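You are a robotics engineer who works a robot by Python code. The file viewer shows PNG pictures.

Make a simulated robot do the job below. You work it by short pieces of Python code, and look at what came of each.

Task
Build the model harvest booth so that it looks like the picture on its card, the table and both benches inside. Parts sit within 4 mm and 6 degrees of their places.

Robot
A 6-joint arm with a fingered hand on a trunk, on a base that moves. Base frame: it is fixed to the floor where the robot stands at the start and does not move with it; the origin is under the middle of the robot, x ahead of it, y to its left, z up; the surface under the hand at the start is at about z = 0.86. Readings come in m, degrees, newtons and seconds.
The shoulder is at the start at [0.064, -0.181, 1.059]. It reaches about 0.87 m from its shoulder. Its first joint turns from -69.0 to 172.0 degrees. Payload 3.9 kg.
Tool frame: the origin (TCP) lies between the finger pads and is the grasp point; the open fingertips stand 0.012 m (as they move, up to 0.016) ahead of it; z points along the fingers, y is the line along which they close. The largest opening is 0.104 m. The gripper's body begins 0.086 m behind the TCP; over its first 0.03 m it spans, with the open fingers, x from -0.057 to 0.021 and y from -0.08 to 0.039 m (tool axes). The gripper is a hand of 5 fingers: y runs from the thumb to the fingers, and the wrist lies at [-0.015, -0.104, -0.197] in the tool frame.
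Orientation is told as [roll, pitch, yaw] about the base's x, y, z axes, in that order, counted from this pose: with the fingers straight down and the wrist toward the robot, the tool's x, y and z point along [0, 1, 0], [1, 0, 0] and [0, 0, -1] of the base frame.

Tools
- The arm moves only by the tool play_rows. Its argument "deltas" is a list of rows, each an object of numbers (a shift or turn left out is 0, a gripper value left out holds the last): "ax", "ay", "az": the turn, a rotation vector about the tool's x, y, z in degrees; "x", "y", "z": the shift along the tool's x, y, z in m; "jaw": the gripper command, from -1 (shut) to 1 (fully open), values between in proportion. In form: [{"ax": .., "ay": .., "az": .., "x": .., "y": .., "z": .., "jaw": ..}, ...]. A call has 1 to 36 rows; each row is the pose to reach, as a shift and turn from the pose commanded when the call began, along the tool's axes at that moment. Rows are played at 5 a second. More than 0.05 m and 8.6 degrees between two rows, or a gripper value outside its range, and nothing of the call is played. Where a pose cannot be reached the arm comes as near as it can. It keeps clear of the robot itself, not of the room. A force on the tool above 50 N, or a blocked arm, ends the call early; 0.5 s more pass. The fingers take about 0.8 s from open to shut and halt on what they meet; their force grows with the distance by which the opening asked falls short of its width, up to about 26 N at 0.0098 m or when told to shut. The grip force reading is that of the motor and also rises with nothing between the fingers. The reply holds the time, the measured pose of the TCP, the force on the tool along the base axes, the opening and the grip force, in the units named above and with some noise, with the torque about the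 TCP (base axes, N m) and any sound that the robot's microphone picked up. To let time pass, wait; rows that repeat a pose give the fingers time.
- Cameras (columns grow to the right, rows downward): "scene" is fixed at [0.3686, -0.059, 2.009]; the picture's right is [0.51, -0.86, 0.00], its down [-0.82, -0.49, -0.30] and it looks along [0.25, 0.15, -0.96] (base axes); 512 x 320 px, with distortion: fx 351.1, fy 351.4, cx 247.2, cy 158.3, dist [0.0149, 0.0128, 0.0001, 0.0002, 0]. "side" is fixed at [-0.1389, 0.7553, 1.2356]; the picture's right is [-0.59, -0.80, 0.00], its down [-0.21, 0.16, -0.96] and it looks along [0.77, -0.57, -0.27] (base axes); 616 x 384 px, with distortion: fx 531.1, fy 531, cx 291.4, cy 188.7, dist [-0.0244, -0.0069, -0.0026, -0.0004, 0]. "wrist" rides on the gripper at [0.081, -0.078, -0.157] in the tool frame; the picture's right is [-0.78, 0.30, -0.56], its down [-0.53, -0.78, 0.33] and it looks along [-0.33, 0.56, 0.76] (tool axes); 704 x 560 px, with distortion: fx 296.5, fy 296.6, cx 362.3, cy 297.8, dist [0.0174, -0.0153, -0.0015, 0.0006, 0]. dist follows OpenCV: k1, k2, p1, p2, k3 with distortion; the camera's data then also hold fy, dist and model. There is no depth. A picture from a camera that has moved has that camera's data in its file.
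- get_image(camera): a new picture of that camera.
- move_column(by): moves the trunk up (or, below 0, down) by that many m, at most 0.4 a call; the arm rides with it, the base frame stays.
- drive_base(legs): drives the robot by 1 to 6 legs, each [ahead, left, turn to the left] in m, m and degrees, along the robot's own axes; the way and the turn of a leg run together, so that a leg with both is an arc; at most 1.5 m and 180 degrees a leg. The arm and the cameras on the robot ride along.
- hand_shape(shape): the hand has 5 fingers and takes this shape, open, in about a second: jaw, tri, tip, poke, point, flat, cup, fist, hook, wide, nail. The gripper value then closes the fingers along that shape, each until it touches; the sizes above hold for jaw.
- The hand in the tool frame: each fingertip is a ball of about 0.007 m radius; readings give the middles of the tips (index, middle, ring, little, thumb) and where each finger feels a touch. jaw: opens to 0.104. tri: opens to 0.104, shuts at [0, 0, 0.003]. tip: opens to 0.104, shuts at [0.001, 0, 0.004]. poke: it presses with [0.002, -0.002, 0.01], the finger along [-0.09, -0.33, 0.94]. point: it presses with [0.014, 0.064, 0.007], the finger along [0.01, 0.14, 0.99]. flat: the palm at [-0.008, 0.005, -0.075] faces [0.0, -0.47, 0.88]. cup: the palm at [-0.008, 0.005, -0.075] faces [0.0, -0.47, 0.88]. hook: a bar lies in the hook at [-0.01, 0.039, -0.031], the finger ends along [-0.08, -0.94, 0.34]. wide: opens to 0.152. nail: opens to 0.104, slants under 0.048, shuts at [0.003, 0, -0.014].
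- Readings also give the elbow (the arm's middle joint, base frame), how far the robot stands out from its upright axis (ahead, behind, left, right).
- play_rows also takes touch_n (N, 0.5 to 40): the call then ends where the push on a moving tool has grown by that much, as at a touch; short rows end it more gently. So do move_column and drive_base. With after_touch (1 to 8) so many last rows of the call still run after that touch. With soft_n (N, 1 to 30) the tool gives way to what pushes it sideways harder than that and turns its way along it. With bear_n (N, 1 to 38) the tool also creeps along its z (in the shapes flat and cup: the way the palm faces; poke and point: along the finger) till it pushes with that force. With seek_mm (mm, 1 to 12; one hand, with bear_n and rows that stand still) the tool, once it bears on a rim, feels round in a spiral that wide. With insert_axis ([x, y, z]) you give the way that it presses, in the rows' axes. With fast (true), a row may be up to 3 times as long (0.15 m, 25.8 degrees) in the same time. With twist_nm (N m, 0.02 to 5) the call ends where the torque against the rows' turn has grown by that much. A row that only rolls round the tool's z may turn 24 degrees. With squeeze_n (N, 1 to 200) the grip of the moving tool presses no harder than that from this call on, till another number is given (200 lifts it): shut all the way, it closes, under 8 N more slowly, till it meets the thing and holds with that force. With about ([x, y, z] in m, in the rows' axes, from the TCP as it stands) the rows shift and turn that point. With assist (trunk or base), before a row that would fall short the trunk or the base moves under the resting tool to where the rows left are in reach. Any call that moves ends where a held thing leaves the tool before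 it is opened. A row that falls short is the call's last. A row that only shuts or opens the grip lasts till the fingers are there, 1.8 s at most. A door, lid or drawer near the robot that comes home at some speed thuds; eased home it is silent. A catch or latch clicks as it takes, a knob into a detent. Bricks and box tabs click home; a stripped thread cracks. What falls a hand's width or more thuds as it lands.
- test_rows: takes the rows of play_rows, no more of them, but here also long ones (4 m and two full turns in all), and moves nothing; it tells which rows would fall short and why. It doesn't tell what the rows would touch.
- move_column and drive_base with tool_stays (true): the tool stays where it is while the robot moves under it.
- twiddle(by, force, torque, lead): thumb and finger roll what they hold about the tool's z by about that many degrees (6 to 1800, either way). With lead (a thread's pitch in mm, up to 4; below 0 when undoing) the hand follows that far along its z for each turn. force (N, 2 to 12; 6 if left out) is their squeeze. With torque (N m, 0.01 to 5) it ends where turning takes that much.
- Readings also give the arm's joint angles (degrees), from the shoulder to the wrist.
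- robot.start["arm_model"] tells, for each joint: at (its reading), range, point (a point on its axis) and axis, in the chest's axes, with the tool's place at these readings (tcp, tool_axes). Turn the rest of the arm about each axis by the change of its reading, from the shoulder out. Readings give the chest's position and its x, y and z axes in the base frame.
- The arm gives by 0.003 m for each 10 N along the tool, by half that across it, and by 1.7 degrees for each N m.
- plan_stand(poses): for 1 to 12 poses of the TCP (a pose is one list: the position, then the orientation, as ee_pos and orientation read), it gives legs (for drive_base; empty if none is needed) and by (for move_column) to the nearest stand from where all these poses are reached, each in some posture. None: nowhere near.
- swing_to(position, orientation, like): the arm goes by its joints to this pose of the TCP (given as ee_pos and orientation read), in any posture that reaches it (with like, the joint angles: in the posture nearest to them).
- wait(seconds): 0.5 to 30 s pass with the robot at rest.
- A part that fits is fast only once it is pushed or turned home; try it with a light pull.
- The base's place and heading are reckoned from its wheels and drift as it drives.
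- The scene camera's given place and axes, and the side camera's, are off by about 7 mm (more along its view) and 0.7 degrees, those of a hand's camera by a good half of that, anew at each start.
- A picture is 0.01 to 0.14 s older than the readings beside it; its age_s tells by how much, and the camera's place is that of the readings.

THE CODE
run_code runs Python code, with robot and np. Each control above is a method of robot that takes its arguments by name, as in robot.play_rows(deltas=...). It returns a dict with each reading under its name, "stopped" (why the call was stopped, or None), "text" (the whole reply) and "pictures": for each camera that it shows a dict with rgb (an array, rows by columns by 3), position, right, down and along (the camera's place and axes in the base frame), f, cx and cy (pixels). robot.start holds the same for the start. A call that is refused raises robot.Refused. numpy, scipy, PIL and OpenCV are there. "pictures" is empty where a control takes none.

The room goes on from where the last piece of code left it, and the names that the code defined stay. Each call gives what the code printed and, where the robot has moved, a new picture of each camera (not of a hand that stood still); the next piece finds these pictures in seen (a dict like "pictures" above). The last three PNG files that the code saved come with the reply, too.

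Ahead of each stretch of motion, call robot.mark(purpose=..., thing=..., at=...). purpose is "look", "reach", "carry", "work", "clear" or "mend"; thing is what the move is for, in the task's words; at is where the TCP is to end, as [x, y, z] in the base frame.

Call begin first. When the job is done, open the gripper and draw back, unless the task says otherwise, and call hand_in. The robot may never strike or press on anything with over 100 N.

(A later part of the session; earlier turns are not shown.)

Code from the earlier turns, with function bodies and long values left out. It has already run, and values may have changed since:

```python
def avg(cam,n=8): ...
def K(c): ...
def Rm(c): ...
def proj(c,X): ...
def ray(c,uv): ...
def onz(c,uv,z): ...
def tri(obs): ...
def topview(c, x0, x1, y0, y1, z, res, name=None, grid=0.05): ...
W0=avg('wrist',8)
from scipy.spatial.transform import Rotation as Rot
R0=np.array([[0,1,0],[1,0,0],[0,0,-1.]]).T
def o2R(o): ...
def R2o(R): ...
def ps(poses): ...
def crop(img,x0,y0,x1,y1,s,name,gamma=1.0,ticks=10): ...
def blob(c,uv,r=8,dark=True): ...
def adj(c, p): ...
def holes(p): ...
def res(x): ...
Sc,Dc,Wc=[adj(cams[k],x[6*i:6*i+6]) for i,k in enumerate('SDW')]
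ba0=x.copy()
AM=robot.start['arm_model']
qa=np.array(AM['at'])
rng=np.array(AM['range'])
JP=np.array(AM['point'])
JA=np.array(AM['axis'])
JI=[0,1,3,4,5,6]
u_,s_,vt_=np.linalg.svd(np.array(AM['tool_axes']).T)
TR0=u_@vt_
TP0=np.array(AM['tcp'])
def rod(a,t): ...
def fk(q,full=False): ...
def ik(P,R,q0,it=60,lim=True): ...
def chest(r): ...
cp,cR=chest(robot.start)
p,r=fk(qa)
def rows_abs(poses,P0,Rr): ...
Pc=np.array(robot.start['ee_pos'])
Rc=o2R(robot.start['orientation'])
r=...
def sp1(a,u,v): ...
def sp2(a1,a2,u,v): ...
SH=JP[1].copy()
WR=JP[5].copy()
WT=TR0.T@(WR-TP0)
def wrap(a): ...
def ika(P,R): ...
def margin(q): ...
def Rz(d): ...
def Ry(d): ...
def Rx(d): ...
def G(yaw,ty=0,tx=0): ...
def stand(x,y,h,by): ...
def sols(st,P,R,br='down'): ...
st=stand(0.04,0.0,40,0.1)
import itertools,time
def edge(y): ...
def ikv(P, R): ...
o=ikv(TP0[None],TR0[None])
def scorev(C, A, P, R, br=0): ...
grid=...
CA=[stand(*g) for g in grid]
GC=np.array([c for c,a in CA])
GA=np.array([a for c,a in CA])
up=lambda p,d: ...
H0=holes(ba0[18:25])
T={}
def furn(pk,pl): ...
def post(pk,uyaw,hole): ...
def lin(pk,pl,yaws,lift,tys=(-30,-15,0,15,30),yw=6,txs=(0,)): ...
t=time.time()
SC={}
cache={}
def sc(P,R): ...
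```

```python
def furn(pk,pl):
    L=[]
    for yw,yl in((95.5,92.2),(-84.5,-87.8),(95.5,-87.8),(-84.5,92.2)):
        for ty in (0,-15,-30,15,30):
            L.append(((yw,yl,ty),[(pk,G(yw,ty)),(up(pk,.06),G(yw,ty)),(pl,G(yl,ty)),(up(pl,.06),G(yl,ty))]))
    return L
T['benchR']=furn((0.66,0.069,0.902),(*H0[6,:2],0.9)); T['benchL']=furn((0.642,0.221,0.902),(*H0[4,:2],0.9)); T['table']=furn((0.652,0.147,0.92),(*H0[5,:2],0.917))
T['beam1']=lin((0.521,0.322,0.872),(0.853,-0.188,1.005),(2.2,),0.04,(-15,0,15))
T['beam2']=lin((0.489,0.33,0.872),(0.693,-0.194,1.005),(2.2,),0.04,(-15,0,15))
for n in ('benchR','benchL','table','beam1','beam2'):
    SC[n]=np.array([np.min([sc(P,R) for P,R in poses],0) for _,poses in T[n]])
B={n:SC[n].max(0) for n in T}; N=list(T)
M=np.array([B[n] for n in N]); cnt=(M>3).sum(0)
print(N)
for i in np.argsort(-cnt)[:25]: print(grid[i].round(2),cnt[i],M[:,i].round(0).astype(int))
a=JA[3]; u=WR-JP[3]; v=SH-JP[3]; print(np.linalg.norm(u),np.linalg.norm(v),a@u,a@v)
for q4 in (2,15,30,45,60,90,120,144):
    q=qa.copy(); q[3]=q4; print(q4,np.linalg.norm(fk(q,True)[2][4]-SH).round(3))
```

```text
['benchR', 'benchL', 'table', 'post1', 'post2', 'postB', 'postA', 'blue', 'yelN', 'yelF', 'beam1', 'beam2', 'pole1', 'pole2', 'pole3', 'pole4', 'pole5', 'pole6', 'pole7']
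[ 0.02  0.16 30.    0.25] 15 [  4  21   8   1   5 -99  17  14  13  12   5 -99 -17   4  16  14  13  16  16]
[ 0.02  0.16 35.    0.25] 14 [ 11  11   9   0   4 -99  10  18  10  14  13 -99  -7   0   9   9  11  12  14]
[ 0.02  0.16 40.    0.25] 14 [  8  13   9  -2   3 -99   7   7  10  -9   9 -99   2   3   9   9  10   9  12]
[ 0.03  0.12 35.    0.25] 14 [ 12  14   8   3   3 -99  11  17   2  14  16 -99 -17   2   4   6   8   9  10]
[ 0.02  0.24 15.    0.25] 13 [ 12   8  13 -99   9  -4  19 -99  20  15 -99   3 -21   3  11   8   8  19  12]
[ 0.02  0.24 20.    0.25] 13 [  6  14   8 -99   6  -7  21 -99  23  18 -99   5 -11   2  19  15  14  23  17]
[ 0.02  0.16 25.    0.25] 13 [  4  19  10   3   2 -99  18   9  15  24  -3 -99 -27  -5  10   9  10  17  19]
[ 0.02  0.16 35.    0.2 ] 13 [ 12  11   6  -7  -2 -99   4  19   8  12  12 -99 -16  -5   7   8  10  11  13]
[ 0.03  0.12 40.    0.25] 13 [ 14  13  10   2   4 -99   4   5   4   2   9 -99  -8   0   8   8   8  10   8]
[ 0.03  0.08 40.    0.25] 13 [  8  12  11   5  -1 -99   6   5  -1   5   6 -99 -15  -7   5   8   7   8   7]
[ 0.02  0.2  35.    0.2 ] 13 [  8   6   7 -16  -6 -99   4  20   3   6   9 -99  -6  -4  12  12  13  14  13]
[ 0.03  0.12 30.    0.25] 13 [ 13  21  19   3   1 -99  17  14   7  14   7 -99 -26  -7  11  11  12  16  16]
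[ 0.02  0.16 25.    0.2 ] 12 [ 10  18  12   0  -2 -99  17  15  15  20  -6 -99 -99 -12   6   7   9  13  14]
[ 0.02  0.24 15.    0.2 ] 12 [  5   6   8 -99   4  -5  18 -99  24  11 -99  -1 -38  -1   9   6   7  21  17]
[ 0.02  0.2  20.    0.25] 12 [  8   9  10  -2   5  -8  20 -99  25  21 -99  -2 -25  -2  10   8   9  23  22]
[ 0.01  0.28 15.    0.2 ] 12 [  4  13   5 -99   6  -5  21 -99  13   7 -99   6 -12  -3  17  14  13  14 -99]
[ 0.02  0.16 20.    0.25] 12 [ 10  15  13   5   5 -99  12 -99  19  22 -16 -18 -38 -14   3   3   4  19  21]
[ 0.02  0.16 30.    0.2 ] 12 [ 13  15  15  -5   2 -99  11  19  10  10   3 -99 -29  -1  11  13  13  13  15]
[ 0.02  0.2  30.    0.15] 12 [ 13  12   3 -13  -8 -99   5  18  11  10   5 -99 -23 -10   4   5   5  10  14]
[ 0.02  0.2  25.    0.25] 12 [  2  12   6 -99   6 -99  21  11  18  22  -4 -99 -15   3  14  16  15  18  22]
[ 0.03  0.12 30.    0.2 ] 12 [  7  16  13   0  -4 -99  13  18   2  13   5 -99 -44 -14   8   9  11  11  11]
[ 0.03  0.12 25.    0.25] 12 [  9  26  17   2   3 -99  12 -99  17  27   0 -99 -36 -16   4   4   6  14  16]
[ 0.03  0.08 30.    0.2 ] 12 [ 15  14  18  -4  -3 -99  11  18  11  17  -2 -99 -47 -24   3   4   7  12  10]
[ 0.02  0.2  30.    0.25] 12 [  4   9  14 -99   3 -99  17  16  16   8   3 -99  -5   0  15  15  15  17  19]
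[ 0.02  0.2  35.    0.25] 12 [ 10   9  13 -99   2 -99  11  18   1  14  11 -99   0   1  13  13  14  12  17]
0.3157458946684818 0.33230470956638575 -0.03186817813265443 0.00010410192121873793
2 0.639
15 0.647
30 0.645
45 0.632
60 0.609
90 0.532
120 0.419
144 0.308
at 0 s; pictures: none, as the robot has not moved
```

```python
def scorev(C,A,P,R,br=0):
    Pl=np.einsum('nji,nj->ni',A,np.asarray(P)-C); Rl=np.transpose(A,(0,2,1))@R
    q,ok,el=ikv(Pl,Rl)[br]
    m=np.minimum((q-rng[:,0])[:,JI].min(1),(rng[:,1]-q)[:,JI].min(1))
    d=np.linalg.norm(Pl+Rl@WT-SH,axis=1)
    m=np.minimum(m,(0.645-d)*500); m=np.minimum(m,np.abs(q[:,1]-90)-5); m=np.minimum(m,np.abs(q[:,5])-5)
    e=C+np.einsum('nij,nj->ni',A,el)
    clr=np.hypot(np.maximum(e[:,2]-0.88,0),np.maximum(edge(e[:,1])-e[:,0],0))-0.065
    m=np.minimum(m,clr*500)
    return np.where(ok,m,-99)
grid=np.array([(edge(y)-0.30,y,h,by) for y in np.arange(-0.48,0.41,0.04) for h in np.arange(0,101,5) for by in (0.1,0.15,0.2,0.25)])
CA=[stand(*g) for g in grid]; GC=np.array([c for c,a in CA]); GA=np.array([a for c,a in CA]); cache={}
PK={};PL={}
for n,L in T.items():
    PK[n]=np.array([np.min([sc(P,R) for P,R in poses[:2]],0) for _,poses in L])
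    PL[n]=np.array([np.min([sc(P,R) for P,R in poses[2:]],0) for _,poses in L])
    SC[n]=np.minimum(PK[n],PL[n]); b=SC[n].max(0); i=b.argmax()
    print(n,'both',round(b[i],1),grid[i].round(2),L[SC[n][:,i].argmax()][0],(b>5).sum())
B={n:SC[n].max(0) for n in T}
M=np.array([B[n] for n in N]); ML=np.array([PL[n].max(0) for n in N]); cnt=(M>5).sum(0)
print(N)
for i in np.argsort(-cnt)[:12]: print(grid[i].round(2),cnt[i],M[:,i].round(0).astype(int))
print('place stands')
for i in np.argsort(-(ML.min(0)))[:12]: print(grid[i].round(2),ML[:,i].min().round(0),M[:,i].round(0).astype(int))
```

```text
benchR both 27.3 [ 0.07 -0.32 45.    0.25] (95.5, 92.2, -15) 357
benchL both 25.7 [ 0.04 -0.   30.    0.25] (95.5, 92.2, -30) 337
table both 25.1 [ 0.05 -0.08 30.    0.25] (95.5, 92.2, -30) 351
post1 both 13.6 [ 0.05 -0.16 40.    0.25] (1, 20, 2) 77
post2 both 19.9 [ 0.08 -0.48 70.    0.15] (1, 20, 3) 183
postB both 7.1 [ 0.01  0.36 20.    0.25] (1, 35, 2) 2
postA both 30.7 [ 0.   0.4 15.   0.2] (-1, 20, 1) 137
blue both 15.5 [ 0.03  0.12 35.    0.2 ] (2.2, 0, 0) 51
yelN both 22.0 [ 0.02  0.2  20.    0.25] (-87.8, 30, 0) 190
yelF both 24.6 [ 0.03  0.12 25.    0.25] (92.2, -30, 0) 326
beam1 both 10.5 [ 0.02  0.16 35.    0.2 ] (2.2, 0, 0) 16
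beam2 both 11.5 [ 0.01  0.28 15.    0.25] (2.2, 15, 0) 12
pole1 both 7.9 [ 0.07 -0.32 70.    0.1 ] (92.2, 15, 0) 8
pole2 both 9.0 [ 0.06 -0.24 65.    0.25] (92.2, 0, 30) 15
pole3 both 17.0 [ 0.01  0.28 20.    0.25] (-87.8, 15, 0) 122
pole4 both 17.5 [ 0.01  0.28 30.    0.25] (-87.8, 15, 0) 97
pole5 both 17.3 [ 0.02  0.24 25.    0.25] (-87.8, 15, 0) 76
pole6 both 19.4 [ 0.02  0.16 15.    0.2 ] (-87.8, 15, -30) 248
pole7 both 19.5 [ 0.03  0.12 10.    0.15] (-87.8, 15, -30) 227
['benchR', 'benchL', 'table', 'post1', 'post2', 'postB', 'postA', 'blue', 'yelN', 'yelF', 'beam1', 'beam2', 'pole1', 'pole2', 'pole3', 'pole4', 'pole5', 'pole6', 'pole7']
[ 0.02  0.2  20.    0.25] 12 [  8   9  10  -4   5  -8   9 -99  22  17 -99  -4 -25  -2  10   8   9  17  15]
[ 0.02  0.2  35.    0.25] 12 [ 10   9  10 -99   2 -99  11   6  -1   6   8 -99   0   1  11  11   9  12  15]
[ 0.02  0.16 35.    0.25] 12 [ 11   9   9   0   4 -99  10   8   2  12   7 -99  -7   0   9   9   9  10  10]
[ 0.02  0.24 20.    0.25] 12 [  6  14   8 -99   6  -7  14 -99  11   8 -99   3 -11   2  16  15  14  12   6]
[ 0.03  0.12 30.    0.2 ] 12 [  7  14  11   0  -4 -99  13   7   2  11   5 -99 -44 -14   8   9  11   9  10]
[ 0.02  0.2  30.    0.2 ] 11 [  1   7   8  -9  -3 -99  10   8  14   7   0 -99 -13  -5  12  12  11  12  14]
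[ 0.02  0.16 35.    0.2 ] 11 [  8   3   6  -7  -2 -99   4  12   6  12  10 -99 -16  -5   7   8   8   9   8]
[ 0.02  0.2  35.    0.2 ] 11 [  8   6   7 -16  -6 -99   4  11   1   6   9 -99  -6  -4  10  10   9   8  12]
[ 0.02  0.24 15.    0.25] 11 [  5   8  13 -99   9  -4   7 -99   8   7 -99   3 -21   3  11   8   8   7   2]
[ 0.03  0.12 35.    0.25] 11 [ 10   8   8   3   3 -99  11  11   2  12   6 -99 -17   2   4   6   8   7   8]
[ 0.02  0.2  25.    0.2 ] 10 [ -4   7   6 -99   3 -99  17   5  13  19  -8 -99 -27  -3   9  10  12  15  18]
[ 0.02  0.2  20.    0.2 ] 10 [  1   7   5 -99   1 -99  15 -99  20  15 -15 -26 -50  -7   9   7   8  19  18]
place stands
[ 0.06 -0.24 35.    0.25] 18.0 [ 24   7  16  -5  -9 -99 -99 -99   3  -2 -99 -99 -99 -17 -99 -99 -99 -99 -99]
[ 0.05 -0.16 30.    0.25] 18.0 [ 25  11  18  -2  -9 -99 -99 -99   4  -1 -12 -16 -25 -22 -99 -99 -99   0 -99]
[ 0.06 -0.2  30.    0.25] 17.0 [ 22   4  14  -8 -13 -99 -99 -99   0   0 -99 -99 -99 -22 -99 -99 -99 -99 -99]
[ 0.06 -0.2  35.    0.25] 17.0 [ 24  10  20   0  -6 -99 -99 -99   4  -3 -99 -12 -19 -19 -99 -99 -99  -2 -99]
[ 0.05 -0.16 25.    0.25] 16.0 [ 20   6  12 -10 -16 -99 -99 -99  -3   3 -16 -19 -28 -25 -99 -99 -99  -1 -99]
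[ 0.05 -0.12 25.    0.25] 16.0 [ 24   9  16  -3 -12 -99 -99 -99   7   1 -16 -20 -28 -28 -12 -99 -99   4 -99]
[ 0.05 -0.08 30.    0.25] 16.0 [ 22  18  25  10   3 -99 -99 -99  15   4 -12 -16 -24 -24  -7  -4 -99   4   6]
[ 0.04 -0.04 25.    0.25] 15.0 [ 25  17  24   9   3 -99 -99 -99   9   5 -15 -21 -30 -30 -10  -7 -99   7   5]
[ 0.05 -0.08 25.    0.25] 15.0 [ 27  12  18   6  -5 -99 -99 -99   9   0 -16 -21 -31 -27 -11 -99 -99   5   3]
[ 0.05 -0.12 30.    0.25] 14.0 [ 26  14  19   6  -4 -99 -99 -99  12   2 -12 -16 -25 -21  -8 -99 -99   6   1]
[ 0.07 -0.28 40.    0.25] 14.0 [ 26   5  18  -2  -5 -99 -99 -99  -6  -4 -99 -99 -99 -99 -99 -99 -99 -99 -99]
[ 0.06 -0.2  25.    0.25] 14.0 [ 16   0   8 -15 -19 -99 -99 -99  -2 -99 -99 -99 -99 -25 -99 -99 -99 -99 -99]
at 0 s; pictures: none, as the robot has not moved
```

```python
robot.mark(purpose="reach",thing="bench",at=[0.66,0.07,0.902])
r=robot.move_column(by=0.22); print(r['text']); last=r
```

```text
clock: 3.2
ee_pos: [0.4355, -0.3274, 1.3493]
orientation: [-0.1, -7.7, 0.0]
ft_force: [1.1, 0.3, 0.9]
torque: [0.02, 0.0, 0.01]
gripper_width: 0.1038
grasp_force: 0.1
shape: jaw
fingertips: [[0.0052, 0.0579, 0.0025], [-0.0111, 0.0587, 0.0039], [-0.0278, 0.0588, 0.0002], [-0.043, 0.0572, -0.0189], [0.0, -0.0594, 0.0026]]
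joint angles: [11.0, 147.8, 0.0, 122.0, 123.6, -32.0, 32.2]
elbow: [-0.0069, -0.3575, 1.5745]
trunk travel left (down, up): [-0.395, 0.062]
robot x, y, heading: [0.0016, 0.0034, -0.0]
stands out: [0.508, 0.284, 0.284, 0.436]
chest position: [-0.026, -0.0038, 1.2926]
chest axes: [[0.9999, 0.0001, -0.0115], [0.0, 1.0, 0.0031], [0.0115, -0.0031, 0.9999]]
the hand was carried 0.041 m aside
at 3 s; pictures: scene, wrist, side
```

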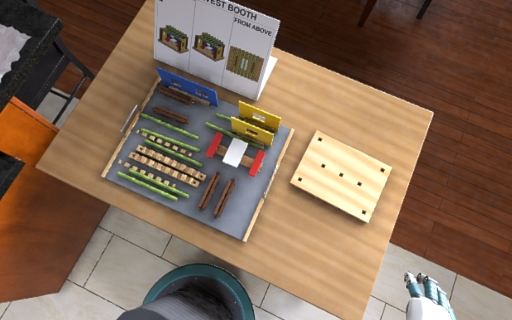

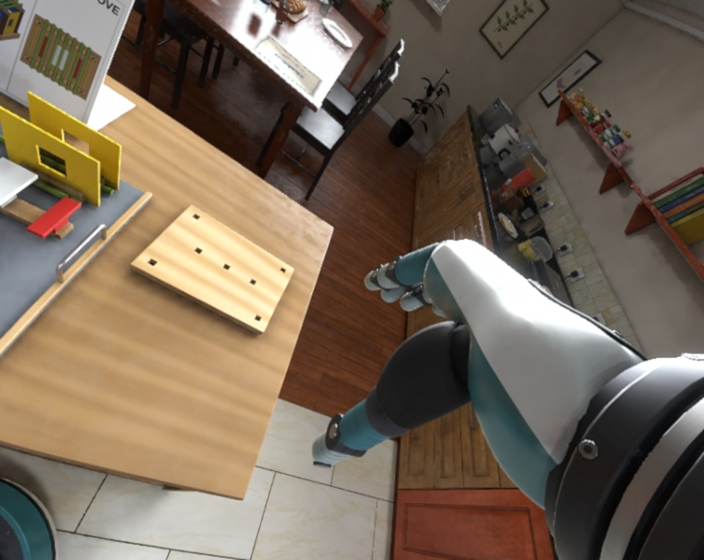

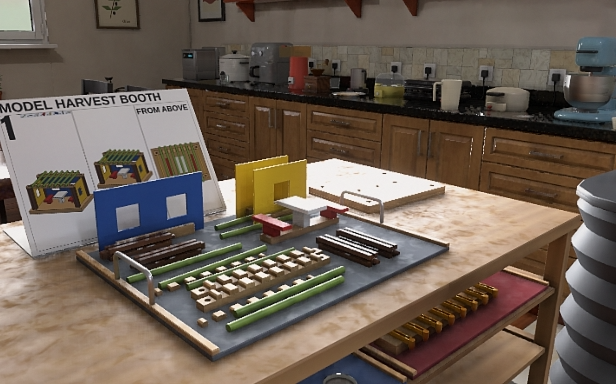

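```python
W1=avg('wrist',10); W1['read']=last
def trunk(by):
    t=by/0.22
    return np.array([0.0253+t*(-0.0276-0.0253),-0.0062-0.001*t,1.0662+t*(1.2926-1.0662)]), Rx(-0.18)@Ry(max(11.99+t*(0.66-11.99),0))
def stand(x,y,h,by):
    c,A=trunk(by); return np.array([x,y,0])+Rz(h)@c, Rz(h)@A
grid=np.array([(edge(y)-0.30,y,h,by) for y in np.arange(-0.48,0.41,0.04) for h in np.arange(0,101,5) for by in (0.1,0.14,0.18,0.22)])
CA=[stand(*g) for g in grid]; GC=np.array([c for c,a in CA]); GA=np.array([a for c,a in CA]); cache={}
for n,L in T.items():
    PK[n]=np.array([np.min([sc(P,R) for P,R in poses[:2]],0) for _,poses in L])
    PL[n]=np.array([np.min([sc(P,R) for P,R in poses[2:]],0) for _,poses in L])
    SC[n]=np.minimum(PK[n],PL[n]); b=SC[n].max(0); i=b.argmax()
    print(n,'both',round(b[i],1),grid[i].round(2),L[SC[n][:,i].argmax()][0],(b>5).sum())
B={n:SC[n].max(0) for n in T}
M=np.array([B[n] for n in N]); ML=np.array([PL[n].max(0) for n in N]); cnt=(M>5).sum(0)
print(N)
for i in np.argsort(-cnt)[:8]: print(grid[i].round(2),cnt[i],M[:,i].round(0).astype(int))
print('place stands')
for i in np.argsort(-(ML.min(0)))[:8]: print(grid[i].round(2),ML[:,i].min().round(0),M[:,i].round(0).astype(int))
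print('first five')
for i in np.argsort(-(M[:5].min(0)))[:8]: print(grid[i].round(2),ML[:,i].min().round(0),M[:,i].round(0).astype(int))
crop(W1['rgb'],0,0,160,250,5,'a.png',0.8)
```

```text
benchR both 29.8 [ 0.05 -0.16 35.    0.22] (95.5, 92.2, -30) 354
benchL both 27.8 [ 0.04 -0.   35.    0.22] (95.5, 92.2, -30) 330
table both 27.3 [ 0.05 -0.08 35.    0.22] (95.5, 92.2, -30) 332
post1 both 17.4 [ 0.06 -0.2  45.    0.22] (1, 20, 2) 143
post2 both 21.7 [ 0.08 -0.48 75.    0.18] (1, 35, 3) 263
postB both 9.7 [ 0.01  0.32 20.    0.22] (1, 20, 2) 5
postA both 26.8 [ 0.01  0.36 25.    0.18] (-1, 20, 1) 106
blue both 11.8 [ 0.04  0.04 40.    0.14] (2.2, 30, 0) 17
yelN both 20.2 [ 0.02  0.16 25.    0.22] (-87.8, 30, 0) 176
yelF both 21.6 [ 0.02  0.16 30.    0.18] (92.2, -30, 0) 222
beam1 both 11.7 [ 0.03  0.12 40.    0.18] (2.2, 0, 0) 51
beam2 both 13.0 [ 0.02  0.24 20.    0.22] (2.2, 15, 0) 25
pole1 both 10.0 [ 0.06 -0.2  70.    0.22] (92.2, 0, 30) 22
pole2 both 11.9 [ 0.06 -0.24 65.    0.22] (92.2, 15, 0) 45
pole3 both 15.5 [ 0.01  0.28 35.    0.22] (-87.8, 15, 0) 133
pole4 both 15.7 [ 0.02  0.24 35.    0.22] (-87.8, 15, 0) 104
pole5 both 15.0 [ 0.02  0.2  30.    0.22] (-87.8, 15, 0) 77
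pole6 both 17.4 [ 0.02  0.2  35.    0.22] (-87.8, 15, 0) 216
pole7 both 17.2 [ 0.03  0.12 20.    0.14] (-87.8, 15, -30) 160
['benchR', 'benchL', 'table', 'post1', 'post2', 'postB', 'postA', 'blue', 'yelN', 'yelF', 'beam1', 'beam2', 'pole1', 'pole2', 'pole3', 'pole4', 'pole5', 'pole6', 'pole7']
[ 0.02  0.16 40.    0.22] 13 [  9   9   8 -99   9 -99   8 -99   2   7   8 -99   6   4  14  12   8   9  11]
[ 0.03  0.12 40.    0.22] 12 [  9   9   8   1   7 -99   3 -99   1  15   9 -99  -2   7  12  13  11  11   9]
[ 0.02  0.16 35.    0.18] 12 [  1  11   6  -2   5 -99  10 -99  10   8   5 -99  -7   2  11  12  11  11  12]
[ 0.03  0.08 30.    0.22] 12 [  6  14   8   8  10 -99 -99 -99  11   9  -2 -10 -21  -9   8   8  10  12  14]
[ 0.04  0.04 35.    0.22] 12 [  6  24  18   6  10 -99 -99 -99   9  13   5 -99 -17  -7   5   8  11  14  13]
[ 0.02  0.16 25.    0.22] 11 [  7  12   9 -99  10 -99 -99 -99  20   8 -99   0 -17   0  11  10  12  15  11]
[ 0.03  0.08 40.    0.22] 11 [  9   9   5   6   4 -99 -99 -99   4  17  10 -99  -8   5   9  10   2  10   9]
[ 0.03  0.12 30.    0.22] 11 [  4  10   6   7   8 -99 -99 -99  17  10  -3 -99 -16  -2  11  12  13  14  14]
place stands
[ 0.06 -0.2  35.    0.22] 18.0 [ 25   3  17   4  -9 -99 -99 -99  -9 -99 -99 -99 -99 -13 -99 -99 -99 -99 -99]
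[ 0.05 -0.12 30.    0.22] 16.0 [ 27  12  20   9  -7 -99 -99 -99  -5  -1  -8 -11 -21 -18 -99 -99 -99 -99 -99]
[ 0.05 -0.16 30.    0.22] 16.0 [ 24   8  15   3 -12 -99 -99 -99  -5 -99 -99 -99 -99 -17 -99 -99 -99 -99 -99]
[ 0.06 -0.24 40.    0.22] 16.0 [ 27 -99  19   6   1 -99 -99 -99 -13 -99 -99 -99 -99 -99 -99 -99 -99 -99 -99]
[ 0.06 -0.2  30.    0.22] 15.0 [ 20 -99  12  -2 -14 -99 -99 -99  -4 -99 -99 -99 -99 -99 -99 -99 -99 -99 -99]
[ 0.05 -0.16 35.    0.22] 14.0 [ 30  14  22   9  -6 -99 -99 -99  -1  -1 -99  -8 -16 -13 -99 -99 -99 -99 -99]
[ 0.06 -0.24 35.    0.22] 14.0 [ 21 -99  14   0 -11 -99 -99 -99  -8 -99 -99 -99 -99 -99 -99 -99 -99 -99 -99]
[ 0.05 -0.08 30.    0.22] 14.0 [ 22  16  24  12   5 -99 -99 -99   5   1  -7 -11 -21 -17  -3 -99 -99   6 -99]
first five
[ 0.06 -0.24 50.    0.22] 1.0 [ 14  12  24  15  13 -99 -99 -99   3  -7 -99 -99 -99  -1 -99 -99 -99 -99 -99]
[ 0.05 -0.08 35.    0.22] 10.0 [ 22  22  27  14  12 -99 -99 -99  10   0  -3  -8 -17 -14   1 -99 -99   2 -99]
[ 0.05 -0.12 40.    0.22] 8.0 [ 18  23  23  15  12 -99 -99 -99   9  -6   0  -4 -13  -9  -1 -99 -99   3 -99]
[ 0.06 -0.24 50.    0.18] -3.0 [ 17  24  18  12  12 -99 -99 -99  10 -11 -99 -99 -99  -3 -99 -99 -99   3 -99]
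[ 0.04 -0.04 35.    0.22] 4.0 [ 19  26  23  12  13 -99 -99 -99   4   2  -1  -8 -17 -13   3   3 -99   6   5]
[ 0.05 -0.08 40.    0.22] 8.0 [ 12  27  22  13  15 -99 -99 -99  10   3   2 -99 -12  -9   3   0 -99  10   5]
[ 0.04 -0.04 30.    0.22] 7.0 [ 15  20  27  12  11 -99 -99 -99   1  -1  -6 -10 -20 -18  -2   0 -99   7 -99]
[ 0.05 -0.16 45.    0.22] 2.0 [ 16  25  23  15  11 -99 -99 -99   5  -8   4 -99  -9  -6 -99 -99 -99   7 -99]
at 3 s; pictures: a.png
```

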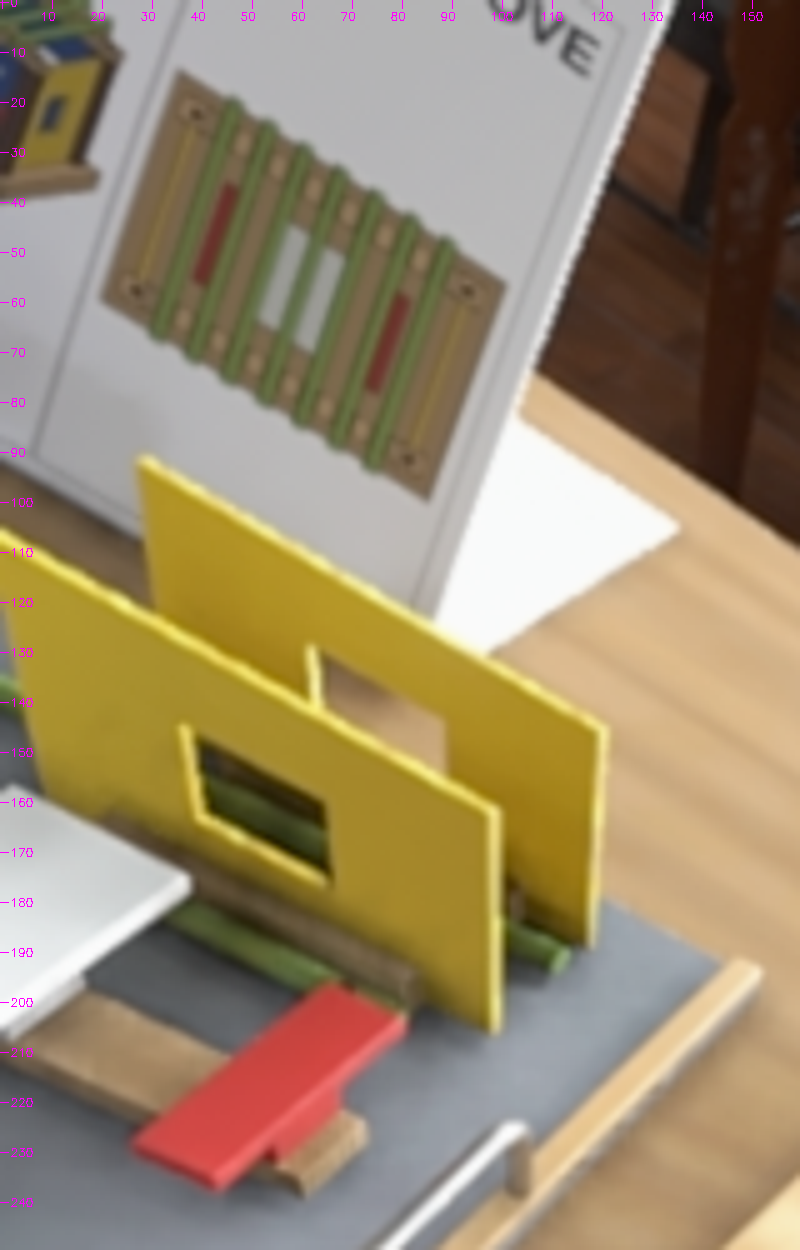

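```python
def leg_to(r,x,y,h):
    x0,y0,h0=r['robot x, y, heading']; d=Rz(-h0)[:2,:2]@np.array([x-x0,y-y0]); th=np.radians(h-h0)
    if abs(th)>1e-4:
        Mx=np.array([[np.sin(th),-(1-np.cos(th))],[1-np.cos(th),np.sin(th)]])/th; d=np.linalg.solve(Mx,d)
    return [float(d[0]),float(d[1]),float(h-h0)]
lg=leg_to(last,0.045,-0.09,37); print(lg)
robot.mark(purpose="reach",thing="bench",at=[0.66,0.07,0.902])
r=robot.drive_base(legs=[lg]); print(r['text'])
r=robot.hand_shape(shape='tri'); print(r['text']); last=r
```

```text
[0.011723641117979666, -0.10414464726430664, 37.0]
clock: 5.9
ee_pos: [0.5879, -0.0973, 1.3502]
orientation: [0.1, -7.8, 36.6]
ft_force: [0.1, 0.8, -0.6]
torque: [-0.03, 0.02, 0.05]
gripper_width: 0.1038
grasp_force: 0.0
shape: jaw
fingertips: [[0.0052, 0.0579, 0.0025], [-0.0111, 0.0587, 0.0039], [-0.0278, 0.0588, 0.0002], [-0.043, 0.0572, -0.0189], [0.0, -0.0594, 0.0026]]
joint angles: [11.1, 147.8, 0.0, 121.8, 123.9, -32.1, 31.9]
elbow: [0.2472, -0.3823, 1.573]
trunk travel left (down, up): [-0.395, 0.062]
robot x, y, heading: [0.0432, -0.0891, 36.6]
stands out: [0.507, 0.3, 0.285, 0.436]
chest position: [0.0247, -0.1116, 1.2913]
chest axes: [[0.8039, 0.5946, -0.0113], [-0.5946, 0.804, 0.0035], [0.0112, 0.0039, 0.9999]]
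clock: 6.8
ee_pos: [0.5864, -0.0978, 1.3506]
orientation: [0.0, -7.7, 36.6]
ft_force: [-0.2, -0.1, -0.3]
torque: [-0.02, -0.02, 0.0]
gripper_width: 0.1022
grasp_force: 0.0
shape: tri
fingertips: [[0.0084, 0.0582, 0.0023], [-0.0092, 0.0589, 0.0041], [-0.0246, -0.0063, -0.0494], [-0.0375, -0.0073, -0.0573], [0.0, -0.0594, 0.0026]]
joint angles: [11.1, 147.9, 0.0, 121.8, 123.9, -32.1, 32.0]
elbow: [0.2496, -0.3857, 1.5735]
trunk travel left (down, up): [-0.395, 0.062]
robot x, y, heading: [0.0432, -0.0892, 36.6]
stands out: [0.507, 0.3, 0.285, 0.435]
chest position: [0.0243, -0.1111, 1.2913]
chest axes: [[0.804, 0.5945, -0.0112], [-0.5945, 0.8041, 0.003], [0.0108, 0.0042, 0.9999]]
at 7 s; pictures: scene, wrist, side
```

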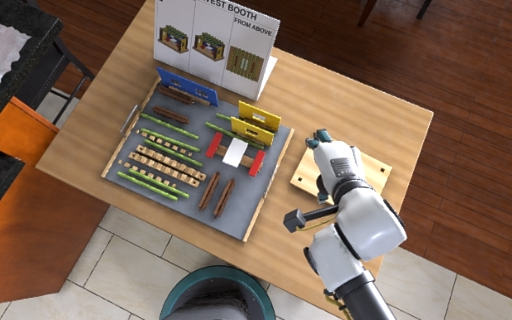

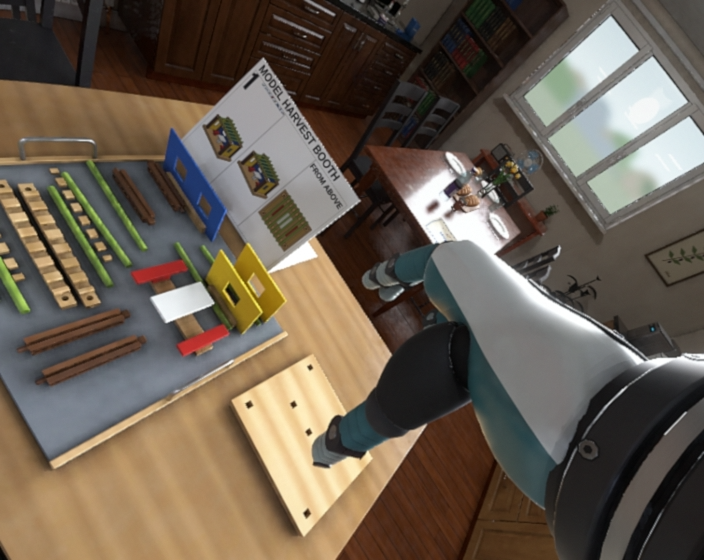

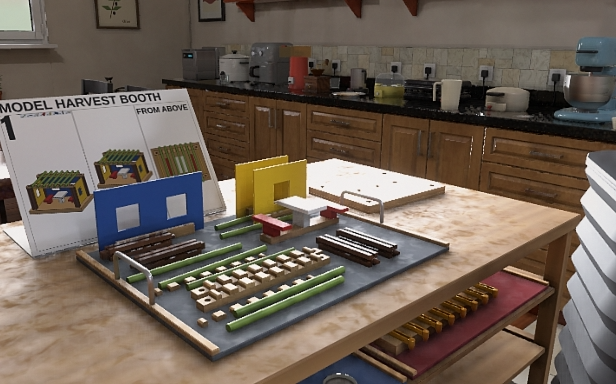

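```python
def avg(cam,n=8):
    ims=[];ps_=[];Rs=[]
    for i in range(n):
        r=robot.get_image(camera=cam); p=r['pictures'][cam]
        ims.append(p['rgb'].astype(np.float32)); ps_.append(p['position']); Rs.append([p['right'],p['down'],p['along']])
    p=dict(p); p['rgb']=np.clip(np.mean(ims,0)+.5,0,255).astype(np.uint8); p['std']=np.std(ims,0).mean()
    p['position']=np.mean(ps_,0); p['right'],p['down'],p['along']=np.mean(Rs,0); p['pstd']=np.std(ps_,0); p['rstd']=np.std(Rs,0).mean()
    return p
W2=avg('wrist',12); W2['read']=last
print(W2['pstd'],W2['rstd'],W2['position'],seen['wrist']['position'])
for c,r in ((W0,robot.start),(W1,W1['read']),(W2,last)):
    Rt=o2R(r['orientation']); print(Rt.T@(c['position']-r['ee_pos']),(Rm(c)@Rt).ravel())
crop(W2['rgb'],170,50,370,280,6,'a.png',0.9)
crop(W2['rgb'],0,125,240,320,6,'b.png',0.7)
crop(W2['rgb'],10,230,300,400,5,'c.png',0.8)
```

```text
[0. 0. 0.] 8.943463253924872e-17 [ 0.4596 -0.0906  1.4959] [ 0.4596 -0.0906  1.4959]
[ 0.0808 -0.0768 -0.1572] [-0.7763  0.2957 -0.5566 -0.5345 -0.7769  0.3327 -0.3341  0.5558  0.7612]
[ 0.0808 -0.0777 -0.1577] [-0.7775  0.2974 -0.5542 -0.535  -0.7759  0.3343 -0.3305  0.5564  0.7623]
[ 0.0814 -0.0772 -0.1571] [-0.7763  0.2939 -0.5576 -0.5333 -0.7778  0.3326 -0.3359  0.5556  0.7606]
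at 7 s; pictures: a.png, b.png, c.png
```

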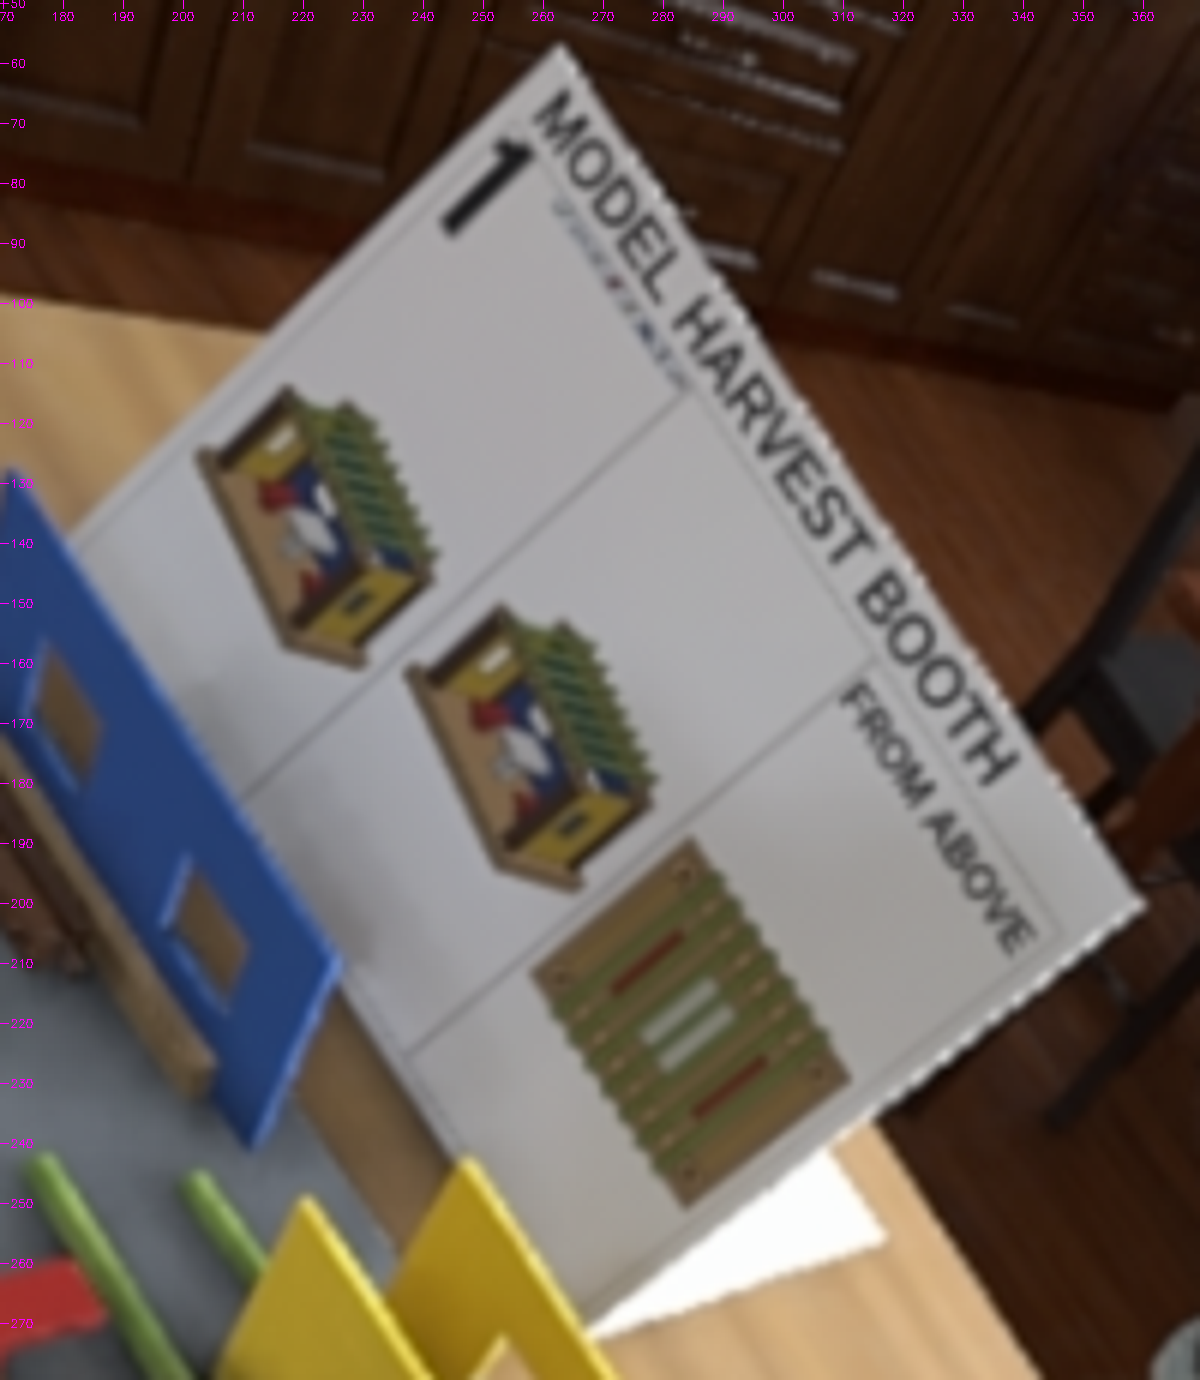

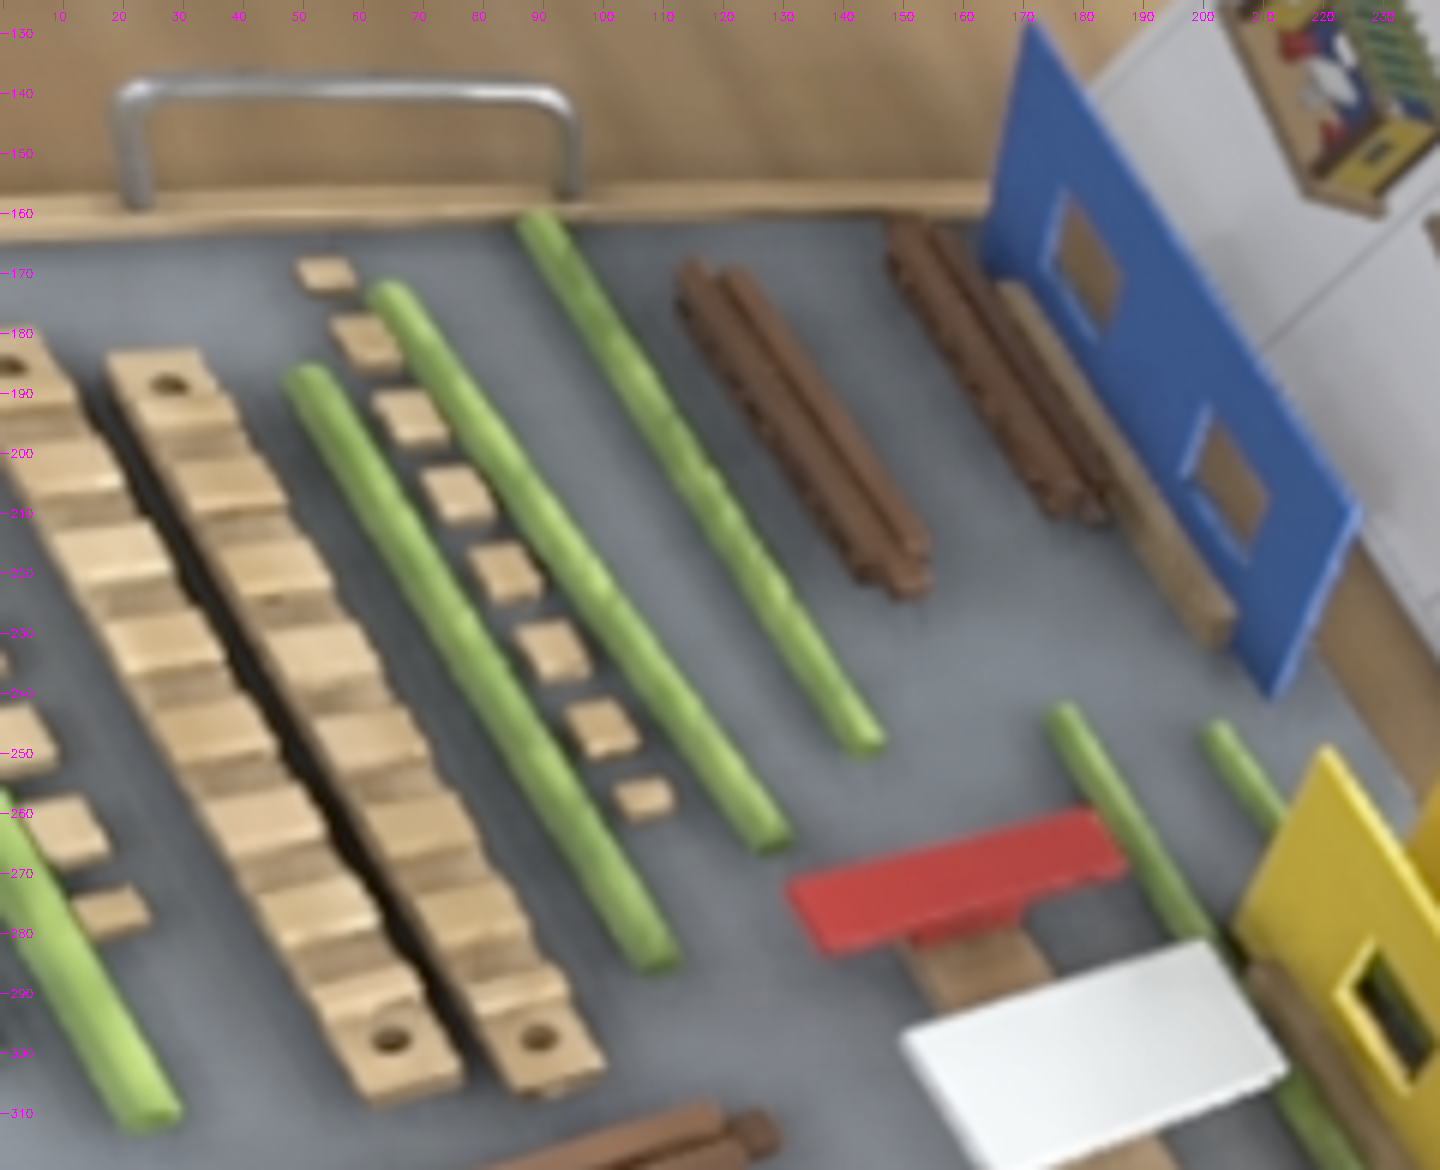

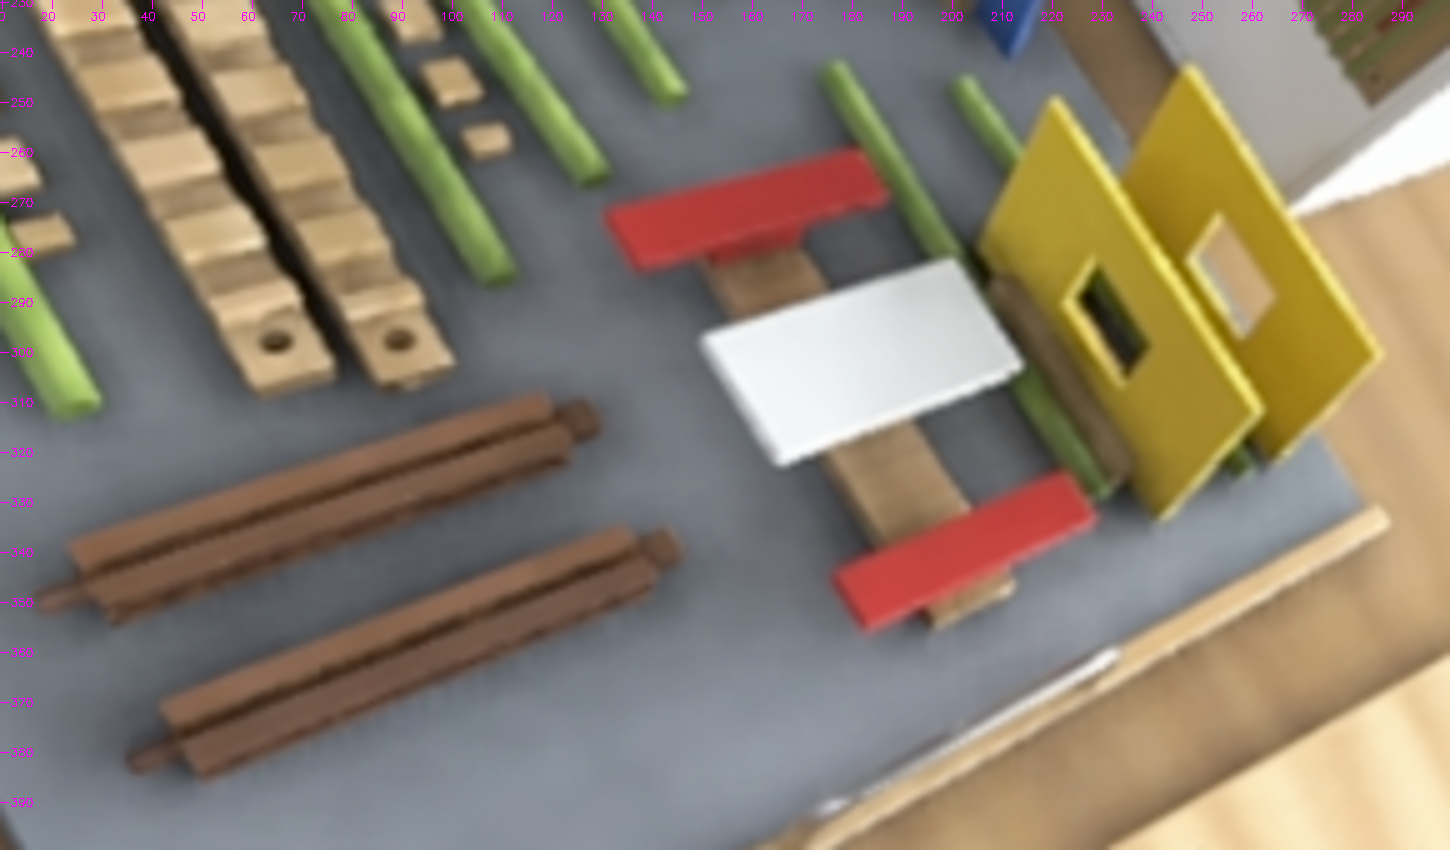

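```python
def here(r=None):
    r=r or last; return chest(r)
def solve(P,R,r=None,like=None):
    c,A=here(r); S=[q for q in ika(A.T@(np.asarray(P)-c),A.T@R) if q[1]<90]
    if not S: return None
    if like is None: S.sort(key=lambda q: q[5])
    else: S.sort(key=lambda q: np.abs(q-like).sum())
    return S[0]
for nm,P,R in [('hover',(0.66,0.069,1.0),G(95.5)),('grasp',(0.66,0.069,0.902),G(95.5)),('gL',(0.642,0.221,0.902),G(95.5)),('gT',(0.652,0.147,0.92),G(95.5)),('plR',(*H0[6,:2],0.9),G(92.2)),('plR+',(*H0[6,:2],0.97),G(92.2)),('plL',(*H0[4,:2],0.9),G(92.2))]:
    for ty in (0,-10,-20):
        q=solve(P,R@Ry(ty)); c,A=here()
        print(nm,ty,None if q is None else (q.round(0),round(margin(q)),np.linalg.norm(fk(q,True)[2][4]-SH).round(3),(c+A@fk(q,True)[2][2]).round(2)))
q1=solve((0.66,0.069,1.02),G(95.5)); q0=np.array(last['joint angles']); c,A=here()
for t in np.linspace(0,1,9):
    p,r,pp,aa=fk(q0+(q1-q0)*t,True); print((c+A@p).round(2),R2o(A@r).round(0),(c+A@pp[2]).round(2))
```

```text
hover 0 (array([  46.,   22.,    0.,   78.,   53., -104.,  -50.]), 11, np.float64(0.566), array([ 0.43, -0.19,  1.1 ]))
hover -10 (array([ 40.,  23.,   0.,  89.,  50., -99., -51.]), 16, np.float64(0.532), array([ 0.41, -0.21,  1.08]))
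hover -20 (array([ 35.,  23.,   0.,  98.,  45., -94., -54.]), 21, np.float64(0.499), array([ 0.4 , -0.22,  1.06]))
grasp 0 (array([ 42.,  20.,   0.,  68.,  50., -93., -60.]), 22, np.float64(0.589), array([ 0.41, -0.19,  1.08]))
grasp -10 (array([ 35.,  21.,   0.,  80.,  47., -88., -60.]), 27, np.float64(0.557), array([ 0.39, -0.21,  1.05]))
grasp -20 (array([ 28.,  21.,   0.,  90.,  43., -82., -62.]), 33, np.float64(0.526), array([ 0.37, -0.22,  1.03]))
gL 0 (array([ 63.,   5.,   0.,  30.,  36., -77., -66.]), 28, np.float64(0.64), array([ 0.42, -0.07,  1.17]))
gL -10 (array([ 50.,   3.,   0.,  56.,  30., -79., -63.]), 26, np.float64(0.606), array([ 0.39, -0.09,  1.1 ]))
gL -20 (array([ 42.,   2.,   0.,  68.,  25., -76., -65.]), 25, np.float64(0.576), array([ 0.36, -0.1 ,  1.07]))
gT 0 (array([ 50.,  12.,   0.,  59.,  41., -91., -60.]), 24, np.float64(0.605), array([ 0.41, -0.13,  1.1 ]))
gT -10 (array([ 42.,  11.,   0.,  73.,  37., -88., -60.]), 27, np.float64(0.572), array([ 0.39, -0.14,  1.07]))
gT -20 (array([ 36.,  10.,   0.,  83.,  33., -83., -63.]), 32, np.float64(0.541), array([ 0.37, -0.15,  1.04]))
plR 0 None
plR -10 (array([  49.,   50.,    0.,   32.,   68.,  -87., -100.]), 28, np.float64(0.645), array([ 0.46, -0.33,  1.17]))
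plR -20 (array([ 29.,  54.,   0.,  57.,  82., -75., -92.]), 40, np.float64(0.619), array([ 0.41, -0.38,  1.14]))
plR+ 0 None
plR+ -10 (array([ 44.,  54.,   0.,  50.,  74., -93., -86.]), 22, np.float64(0.629), array([ 0.44, -0.36,  1.17]))
plR+ -20 (array([ 28.,  60.,   0.,  67.,  85., -78., -83.]), 37, np.float64(0.6), array([ 0.41, -0.4 ,  1.16]))
plL 0 None
plL -10 (array([ 45.,  40.,   0.,  50.,  63., -85., -82.]), 30, np.float64(0.627), array([ 0.45, -0.28,  1.13]))
plL -20 (array([ 33.,  43.,   0.,  66.,  66., -75., -79.]), 40, np.float64(0.598), array([ 0.42, -0.32,  1.1 ]))
[ 0.58 -0.1   1.35] [-0. -8. 36.] [ 0.25 -0.39  1.57]
[ 0.62 -0.14  1.37] [ -3. -11.  42.] [ 0.28 -0.45  1.51]
[ 0.66 -0.19  1.35] [ -6. -14.  47.] [ 0.32 -0.48  1.44]
[ 0.7  -0.22  1.32] [ -8. -14.  50.] [ 0.35 -0.49  1.36]
[ 0.73 -0.23  1.26] [ -9. -13.  54.] [ 0.39 -0.47  1.28]
[ 0.75 -0.21  1.2 ] [ -8. -10.  60.] [ 0.42 -0.43  1.21]
[ 0.75 -0.16  1.13] [-6. -6. 68.] [ 0.44 -0.36  1.16]
[ 0.73 -0.08  1.07] [-3. -3. 80.] [ 0.44 -0.28  1.12]
[0.68 0.01 1.04] [-0. -0. 95.] [ 0.43 -0.19  1.11]
at 7 s; pictures: none, as the robot has not moved
```

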